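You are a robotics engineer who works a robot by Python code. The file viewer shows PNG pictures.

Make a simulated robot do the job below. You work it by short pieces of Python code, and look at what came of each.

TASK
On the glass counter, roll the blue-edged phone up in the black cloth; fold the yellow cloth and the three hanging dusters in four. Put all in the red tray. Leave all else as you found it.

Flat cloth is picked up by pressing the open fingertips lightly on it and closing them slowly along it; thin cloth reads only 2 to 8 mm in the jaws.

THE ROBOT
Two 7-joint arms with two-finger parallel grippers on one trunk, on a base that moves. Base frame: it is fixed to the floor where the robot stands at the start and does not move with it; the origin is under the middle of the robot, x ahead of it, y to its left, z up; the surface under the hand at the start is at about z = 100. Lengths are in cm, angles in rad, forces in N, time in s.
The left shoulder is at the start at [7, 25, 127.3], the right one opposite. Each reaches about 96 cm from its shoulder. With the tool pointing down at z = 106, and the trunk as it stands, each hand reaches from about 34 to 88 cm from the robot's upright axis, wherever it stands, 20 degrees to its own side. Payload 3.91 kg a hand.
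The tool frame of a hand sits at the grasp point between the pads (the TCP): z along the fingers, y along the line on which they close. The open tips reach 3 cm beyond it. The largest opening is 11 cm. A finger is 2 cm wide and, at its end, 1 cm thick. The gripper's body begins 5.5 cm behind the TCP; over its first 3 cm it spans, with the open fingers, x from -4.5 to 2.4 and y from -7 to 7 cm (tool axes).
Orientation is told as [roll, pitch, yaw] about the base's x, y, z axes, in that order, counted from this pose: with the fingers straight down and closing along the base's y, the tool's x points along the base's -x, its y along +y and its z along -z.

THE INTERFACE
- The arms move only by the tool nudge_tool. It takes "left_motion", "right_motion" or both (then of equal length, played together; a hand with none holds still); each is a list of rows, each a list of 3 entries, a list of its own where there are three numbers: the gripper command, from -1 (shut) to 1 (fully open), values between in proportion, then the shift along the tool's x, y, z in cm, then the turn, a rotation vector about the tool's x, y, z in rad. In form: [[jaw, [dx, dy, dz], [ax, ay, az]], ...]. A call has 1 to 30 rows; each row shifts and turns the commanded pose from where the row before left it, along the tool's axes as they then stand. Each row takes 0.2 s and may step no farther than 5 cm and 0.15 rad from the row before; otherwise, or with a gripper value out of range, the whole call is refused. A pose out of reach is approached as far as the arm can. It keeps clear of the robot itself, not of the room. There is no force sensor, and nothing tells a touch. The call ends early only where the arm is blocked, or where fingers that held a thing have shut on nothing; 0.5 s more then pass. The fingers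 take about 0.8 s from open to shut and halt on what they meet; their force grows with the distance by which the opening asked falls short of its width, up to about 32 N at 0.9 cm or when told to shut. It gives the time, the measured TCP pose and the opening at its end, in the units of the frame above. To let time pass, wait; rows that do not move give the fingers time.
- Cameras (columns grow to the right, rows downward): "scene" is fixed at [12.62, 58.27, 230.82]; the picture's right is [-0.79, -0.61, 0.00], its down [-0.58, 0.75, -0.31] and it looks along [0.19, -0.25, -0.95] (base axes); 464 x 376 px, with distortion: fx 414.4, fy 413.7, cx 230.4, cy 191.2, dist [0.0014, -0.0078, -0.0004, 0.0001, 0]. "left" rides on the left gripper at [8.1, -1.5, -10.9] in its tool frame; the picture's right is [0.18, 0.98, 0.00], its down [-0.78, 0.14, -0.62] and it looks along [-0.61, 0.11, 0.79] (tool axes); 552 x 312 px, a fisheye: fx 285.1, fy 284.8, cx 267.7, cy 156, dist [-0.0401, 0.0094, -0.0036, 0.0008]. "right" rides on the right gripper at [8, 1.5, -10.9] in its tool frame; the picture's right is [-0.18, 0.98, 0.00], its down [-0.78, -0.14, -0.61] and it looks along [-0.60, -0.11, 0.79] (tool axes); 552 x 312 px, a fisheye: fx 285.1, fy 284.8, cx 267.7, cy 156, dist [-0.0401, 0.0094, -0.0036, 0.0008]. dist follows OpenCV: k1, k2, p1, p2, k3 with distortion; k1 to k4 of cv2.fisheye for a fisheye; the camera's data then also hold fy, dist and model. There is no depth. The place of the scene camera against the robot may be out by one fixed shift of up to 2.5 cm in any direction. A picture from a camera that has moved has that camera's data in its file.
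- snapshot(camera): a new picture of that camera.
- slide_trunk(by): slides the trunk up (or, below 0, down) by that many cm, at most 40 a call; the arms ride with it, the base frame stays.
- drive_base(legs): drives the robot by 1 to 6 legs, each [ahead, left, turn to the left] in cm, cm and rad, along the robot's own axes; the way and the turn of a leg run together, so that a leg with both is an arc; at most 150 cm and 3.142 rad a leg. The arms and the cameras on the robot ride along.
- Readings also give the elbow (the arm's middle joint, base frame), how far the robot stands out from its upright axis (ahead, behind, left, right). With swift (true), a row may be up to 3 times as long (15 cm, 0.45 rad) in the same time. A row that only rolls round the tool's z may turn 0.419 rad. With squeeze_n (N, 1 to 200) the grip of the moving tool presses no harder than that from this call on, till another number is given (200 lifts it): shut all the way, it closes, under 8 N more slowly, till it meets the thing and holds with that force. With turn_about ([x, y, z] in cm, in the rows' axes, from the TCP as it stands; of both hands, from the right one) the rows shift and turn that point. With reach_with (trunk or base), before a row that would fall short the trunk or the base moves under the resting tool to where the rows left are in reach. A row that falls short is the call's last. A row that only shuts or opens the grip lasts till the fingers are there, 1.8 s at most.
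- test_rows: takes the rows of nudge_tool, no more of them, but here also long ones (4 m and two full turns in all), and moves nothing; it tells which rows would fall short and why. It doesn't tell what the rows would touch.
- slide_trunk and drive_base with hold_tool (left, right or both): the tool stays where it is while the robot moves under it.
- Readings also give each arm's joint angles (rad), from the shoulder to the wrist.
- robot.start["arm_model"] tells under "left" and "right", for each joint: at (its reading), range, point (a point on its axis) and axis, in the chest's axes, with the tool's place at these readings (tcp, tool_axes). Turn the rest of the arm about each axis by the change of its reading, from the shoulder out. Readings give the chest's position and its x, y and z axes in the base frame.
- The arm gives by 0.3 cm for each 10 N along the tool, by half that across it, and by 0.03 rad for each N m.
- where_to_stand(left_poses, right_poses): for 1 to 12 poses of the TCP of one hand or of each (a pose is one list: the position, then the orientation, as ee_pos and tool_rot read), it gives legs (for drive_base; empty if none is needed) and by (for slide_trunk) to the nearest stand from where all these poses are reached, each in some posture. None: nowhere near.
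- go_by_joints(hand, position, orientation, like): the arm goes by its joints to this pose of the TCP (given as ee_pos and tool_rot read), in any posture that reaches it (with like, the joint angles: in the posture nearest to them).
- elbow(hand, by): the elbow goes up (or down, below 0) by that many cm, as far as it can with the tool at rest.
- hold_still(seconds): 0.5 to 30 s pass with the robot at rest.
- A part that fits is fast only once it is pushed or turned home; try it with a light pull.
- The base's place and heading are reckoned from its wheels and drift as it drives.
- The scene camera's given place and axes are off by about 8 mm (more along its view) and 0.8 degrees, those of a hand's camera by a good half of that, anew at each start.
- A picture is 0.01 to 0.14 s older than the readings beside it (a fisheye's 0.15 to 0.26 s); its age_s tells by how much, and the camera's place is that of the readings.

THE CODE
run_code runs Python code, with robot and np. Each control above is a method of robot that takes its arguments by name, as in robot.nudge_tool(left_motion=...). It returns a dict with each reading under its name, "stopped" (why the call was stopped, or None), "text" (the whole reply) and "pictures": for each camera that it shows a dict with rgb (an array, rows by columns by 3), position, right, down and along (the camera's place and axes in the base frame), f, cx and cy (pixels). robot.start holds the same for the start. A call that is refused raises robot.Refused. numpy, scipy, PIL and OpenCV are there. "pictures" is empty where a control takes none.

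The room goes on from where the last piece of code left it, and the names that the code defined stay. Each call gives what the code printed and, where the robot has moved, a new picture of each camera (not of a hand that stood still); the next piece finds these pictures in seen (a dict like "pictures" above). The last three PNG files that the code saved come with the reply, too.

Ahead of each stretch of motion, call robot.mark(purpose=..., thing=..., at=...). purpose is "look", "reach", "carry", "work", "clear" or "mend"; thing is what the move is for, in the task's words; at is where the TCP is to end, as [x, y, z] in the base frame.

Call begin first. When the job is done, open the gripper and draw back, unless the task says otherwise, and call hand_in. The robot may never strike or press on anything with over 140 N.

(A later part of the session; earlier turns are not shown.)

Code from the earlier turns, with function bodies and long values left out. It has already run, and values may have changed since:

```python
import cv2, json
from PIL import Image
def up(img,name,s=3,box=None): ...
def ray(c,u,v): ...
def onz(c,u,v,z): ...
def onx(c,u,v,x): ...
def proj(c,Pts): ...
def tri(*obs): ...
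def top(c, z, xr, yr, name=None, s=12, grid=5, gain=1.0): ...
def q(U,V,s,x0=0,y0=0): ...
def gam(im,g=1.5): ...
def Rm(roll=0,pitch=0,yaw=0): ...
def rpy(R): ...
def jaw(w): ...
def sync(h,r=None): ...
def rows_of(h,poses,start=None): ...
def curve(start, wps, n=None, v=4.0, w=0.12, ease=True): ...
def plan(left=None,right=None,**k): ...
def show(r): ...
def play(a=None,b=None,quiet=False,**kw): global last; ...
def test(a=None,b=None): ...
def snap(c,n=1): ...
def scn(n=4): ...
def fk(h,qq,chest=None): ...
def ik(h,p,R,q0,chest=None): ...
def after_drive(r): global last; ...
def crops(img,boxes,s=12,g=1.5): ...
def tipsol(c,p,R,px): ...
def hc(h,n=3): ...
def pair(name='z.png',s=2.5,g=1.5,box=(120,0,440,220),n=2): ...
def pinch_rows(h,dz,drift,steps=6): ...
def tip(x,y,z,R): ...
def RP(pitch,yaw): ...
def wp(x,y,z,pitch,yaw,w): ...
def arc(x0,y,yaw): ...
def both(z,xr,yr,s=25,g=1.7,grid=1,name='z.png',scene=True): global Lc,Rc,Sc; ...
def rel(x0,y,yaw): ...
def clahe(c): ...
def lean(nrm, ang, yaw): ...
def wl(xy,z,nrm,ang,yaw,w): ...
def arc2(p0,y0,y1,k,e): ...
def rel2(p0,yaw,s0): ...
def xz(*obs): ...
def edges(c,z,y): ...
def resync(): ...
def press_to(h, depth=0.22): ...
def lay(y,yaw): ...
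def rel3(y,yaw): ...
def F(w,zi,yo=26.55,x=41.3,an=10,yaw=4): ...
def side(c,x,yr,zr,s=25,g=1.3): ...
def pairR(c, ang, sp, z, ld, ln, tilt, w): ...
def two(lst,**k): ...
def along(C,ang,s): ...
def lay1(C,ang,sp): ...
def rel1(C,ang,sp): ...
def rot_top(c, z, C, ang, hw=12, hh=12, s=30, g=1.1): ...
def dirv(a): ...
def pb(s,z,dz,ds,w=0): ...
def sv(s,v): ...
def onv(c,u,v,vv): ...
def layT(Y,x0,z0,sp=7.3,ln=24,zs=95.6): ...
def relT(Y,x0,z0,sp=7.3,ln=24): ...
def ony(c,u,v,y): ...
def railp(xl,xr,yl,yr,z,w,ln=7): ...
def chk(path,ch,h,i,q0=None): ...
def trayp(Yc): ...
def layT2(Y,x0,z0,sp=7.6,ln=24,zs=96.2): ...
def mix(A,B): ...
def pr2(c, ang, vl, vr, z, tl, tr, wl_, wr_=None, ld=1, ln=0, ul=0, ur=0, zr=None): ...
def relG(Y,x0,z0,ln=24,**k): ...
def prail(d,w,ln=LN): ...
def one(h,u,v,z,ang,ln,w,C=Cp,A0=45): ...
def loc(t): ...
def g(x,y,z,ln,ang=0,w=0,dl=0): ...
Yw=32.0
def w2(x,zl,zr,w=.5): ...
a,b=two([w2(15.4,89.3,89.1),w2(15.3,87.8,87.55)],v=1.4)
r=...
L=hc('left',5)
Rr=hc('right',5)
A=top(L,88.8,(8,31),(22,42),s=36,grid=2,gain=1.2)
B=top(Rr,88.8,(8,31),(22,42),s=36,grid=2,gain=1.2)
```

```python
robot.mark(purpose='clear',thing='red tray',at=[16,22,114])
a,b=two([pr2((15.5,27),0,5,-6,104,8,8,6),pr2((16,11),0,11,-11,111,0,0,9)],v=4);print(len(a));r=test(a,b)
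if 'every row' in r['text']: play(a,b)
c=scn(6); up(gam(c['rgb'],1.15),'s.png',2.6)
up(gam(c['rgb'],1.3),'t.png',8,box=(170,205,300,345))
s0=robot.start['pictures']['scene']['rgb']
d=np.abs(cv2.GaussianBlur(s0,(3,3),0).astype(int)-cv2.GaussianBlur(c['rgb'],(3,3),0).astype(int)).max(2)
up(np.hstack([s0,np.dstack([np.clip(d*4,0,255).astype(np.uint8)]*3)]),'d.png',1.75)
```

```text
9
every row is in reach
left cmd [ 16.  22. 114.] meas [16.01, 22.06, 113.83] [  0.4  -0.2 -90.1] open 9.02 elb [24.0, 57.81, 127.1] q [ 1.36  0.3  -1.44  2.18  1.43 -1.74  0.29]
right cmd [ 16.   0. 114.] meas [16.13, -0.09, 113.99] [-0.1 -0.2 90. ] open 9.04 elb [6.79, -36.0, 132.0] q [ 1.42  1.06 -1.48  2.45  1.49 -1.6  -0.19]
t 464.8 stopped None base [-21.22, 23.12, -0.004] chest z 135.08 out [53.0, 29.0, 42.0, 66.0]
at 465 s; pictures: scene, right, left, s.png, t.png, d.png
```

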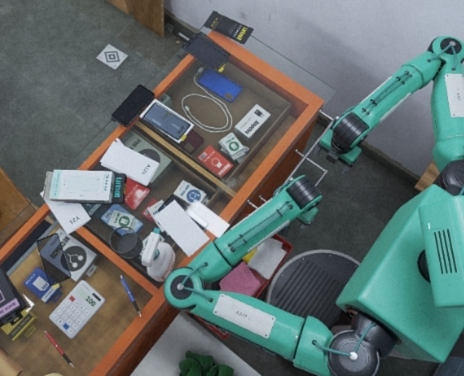

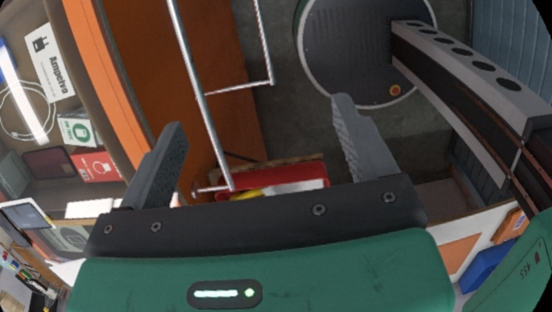

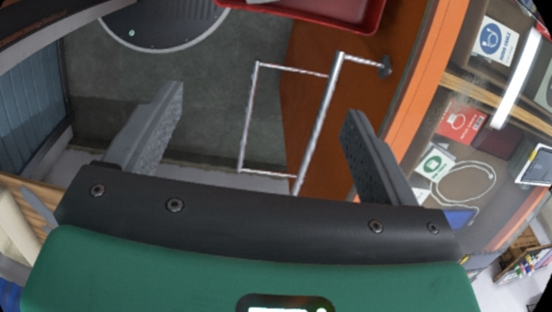

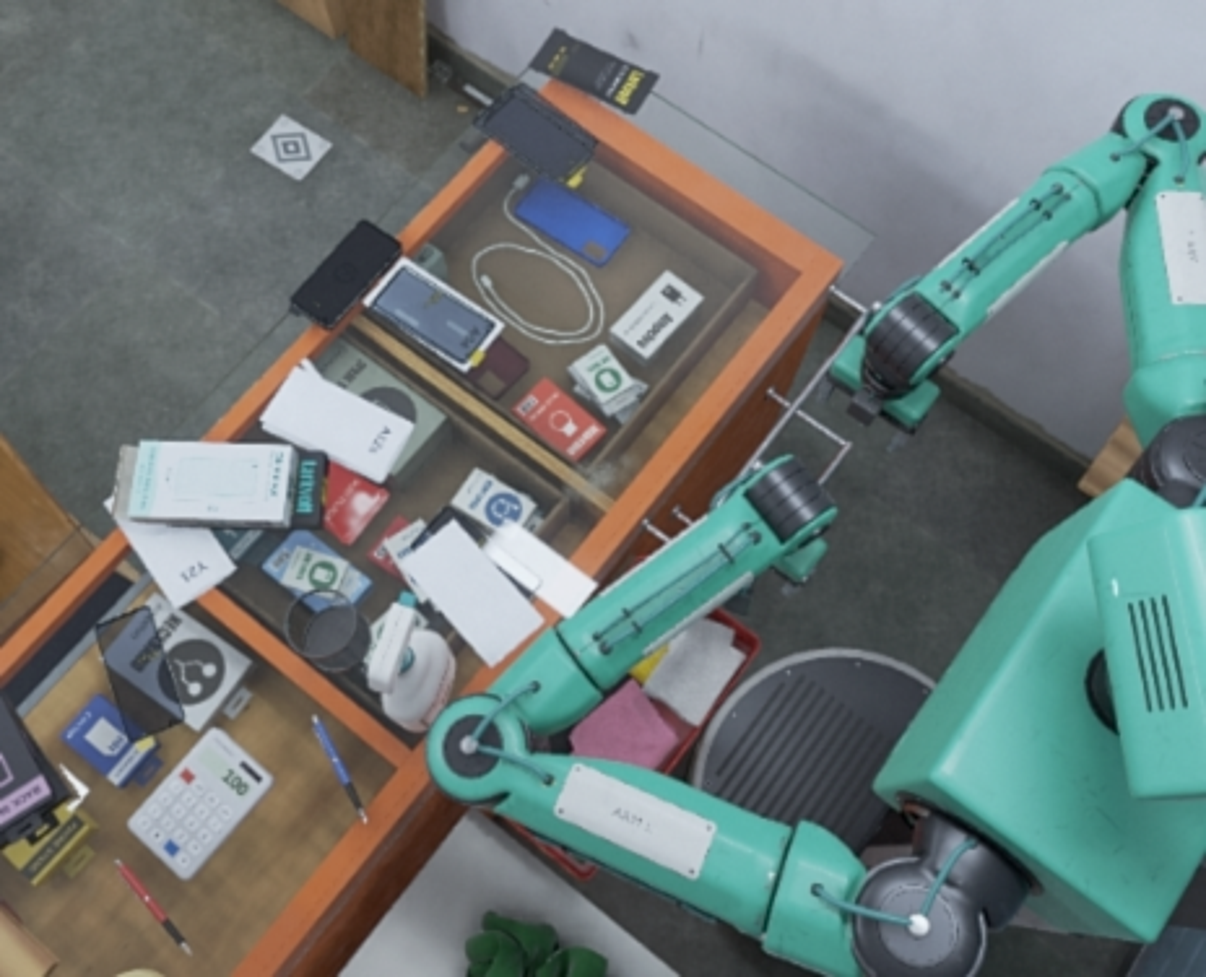

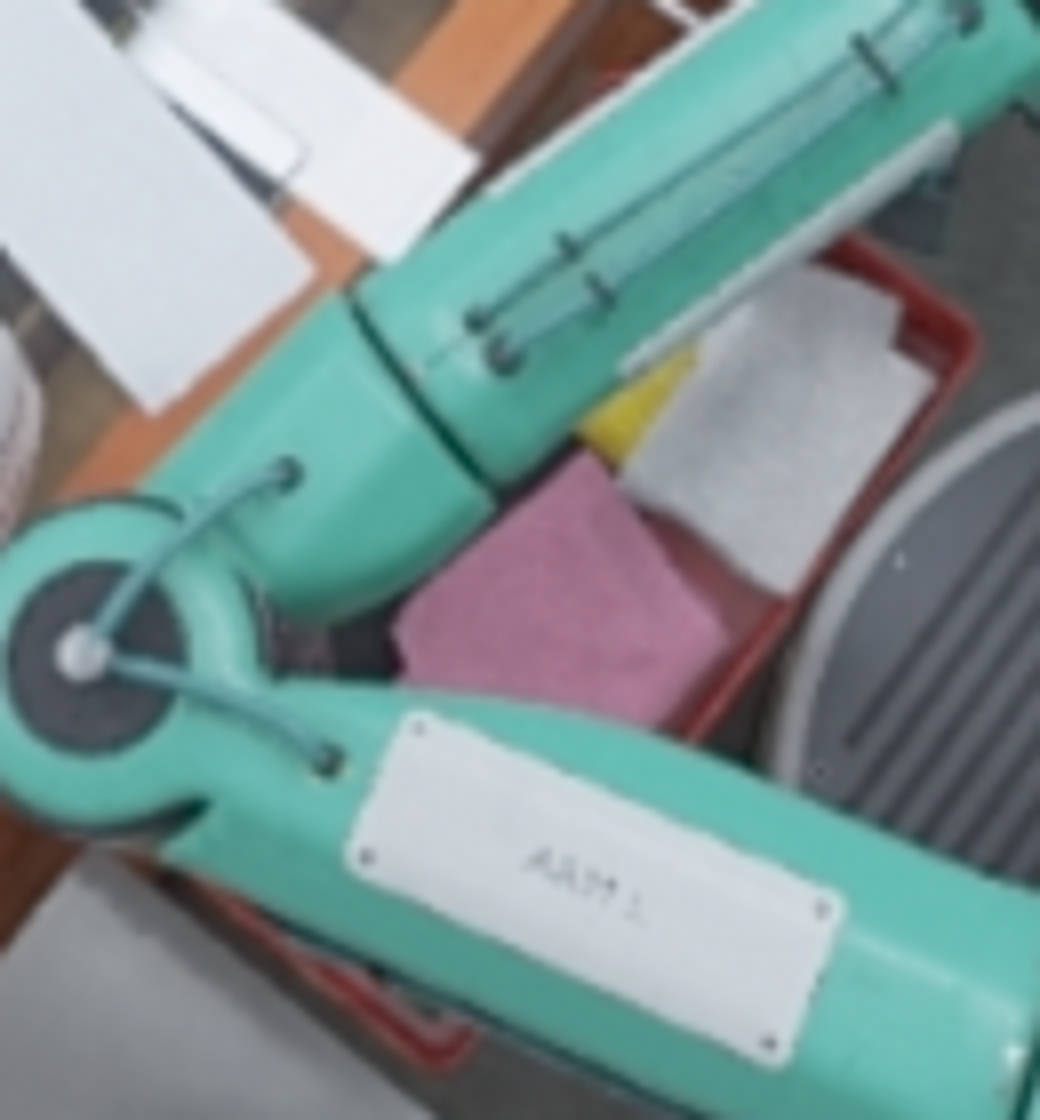

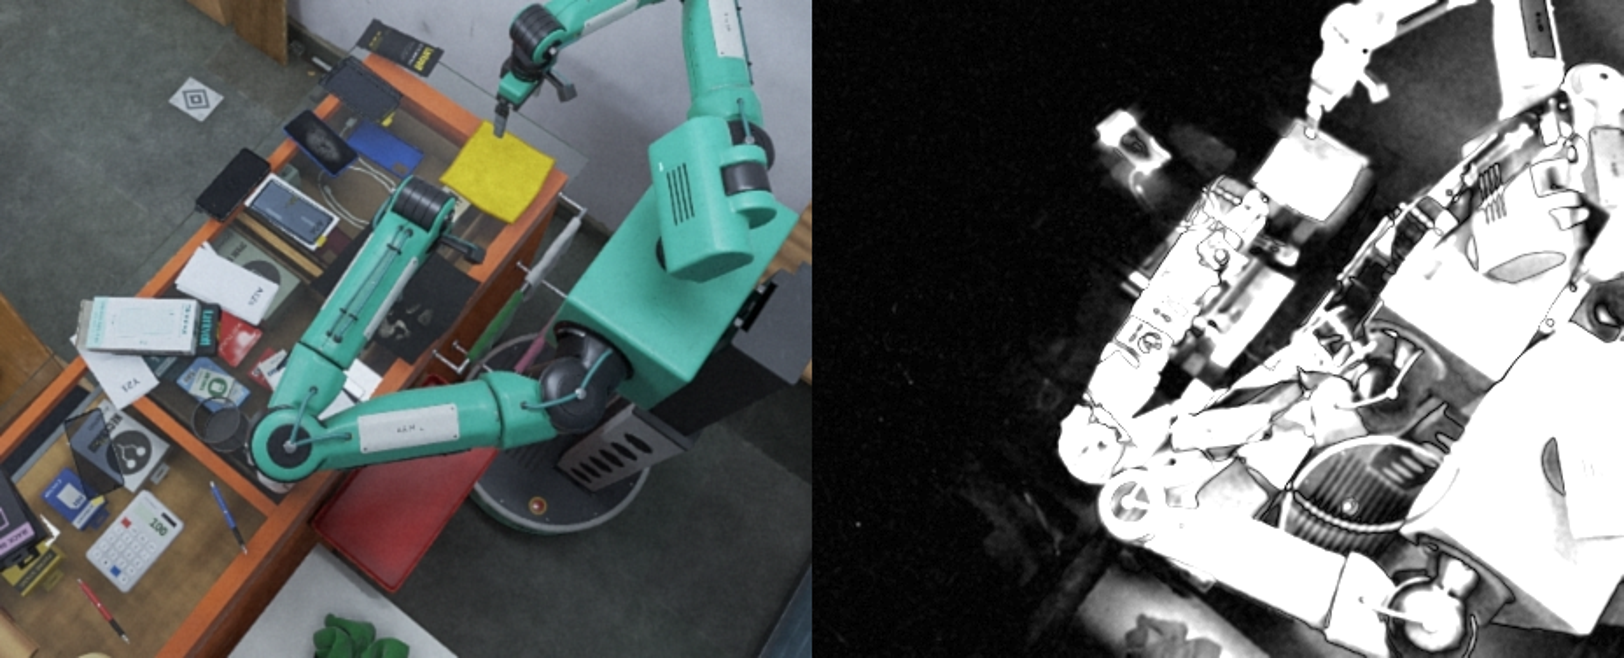

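Request:
hand_in()

```text
Handed in.
```

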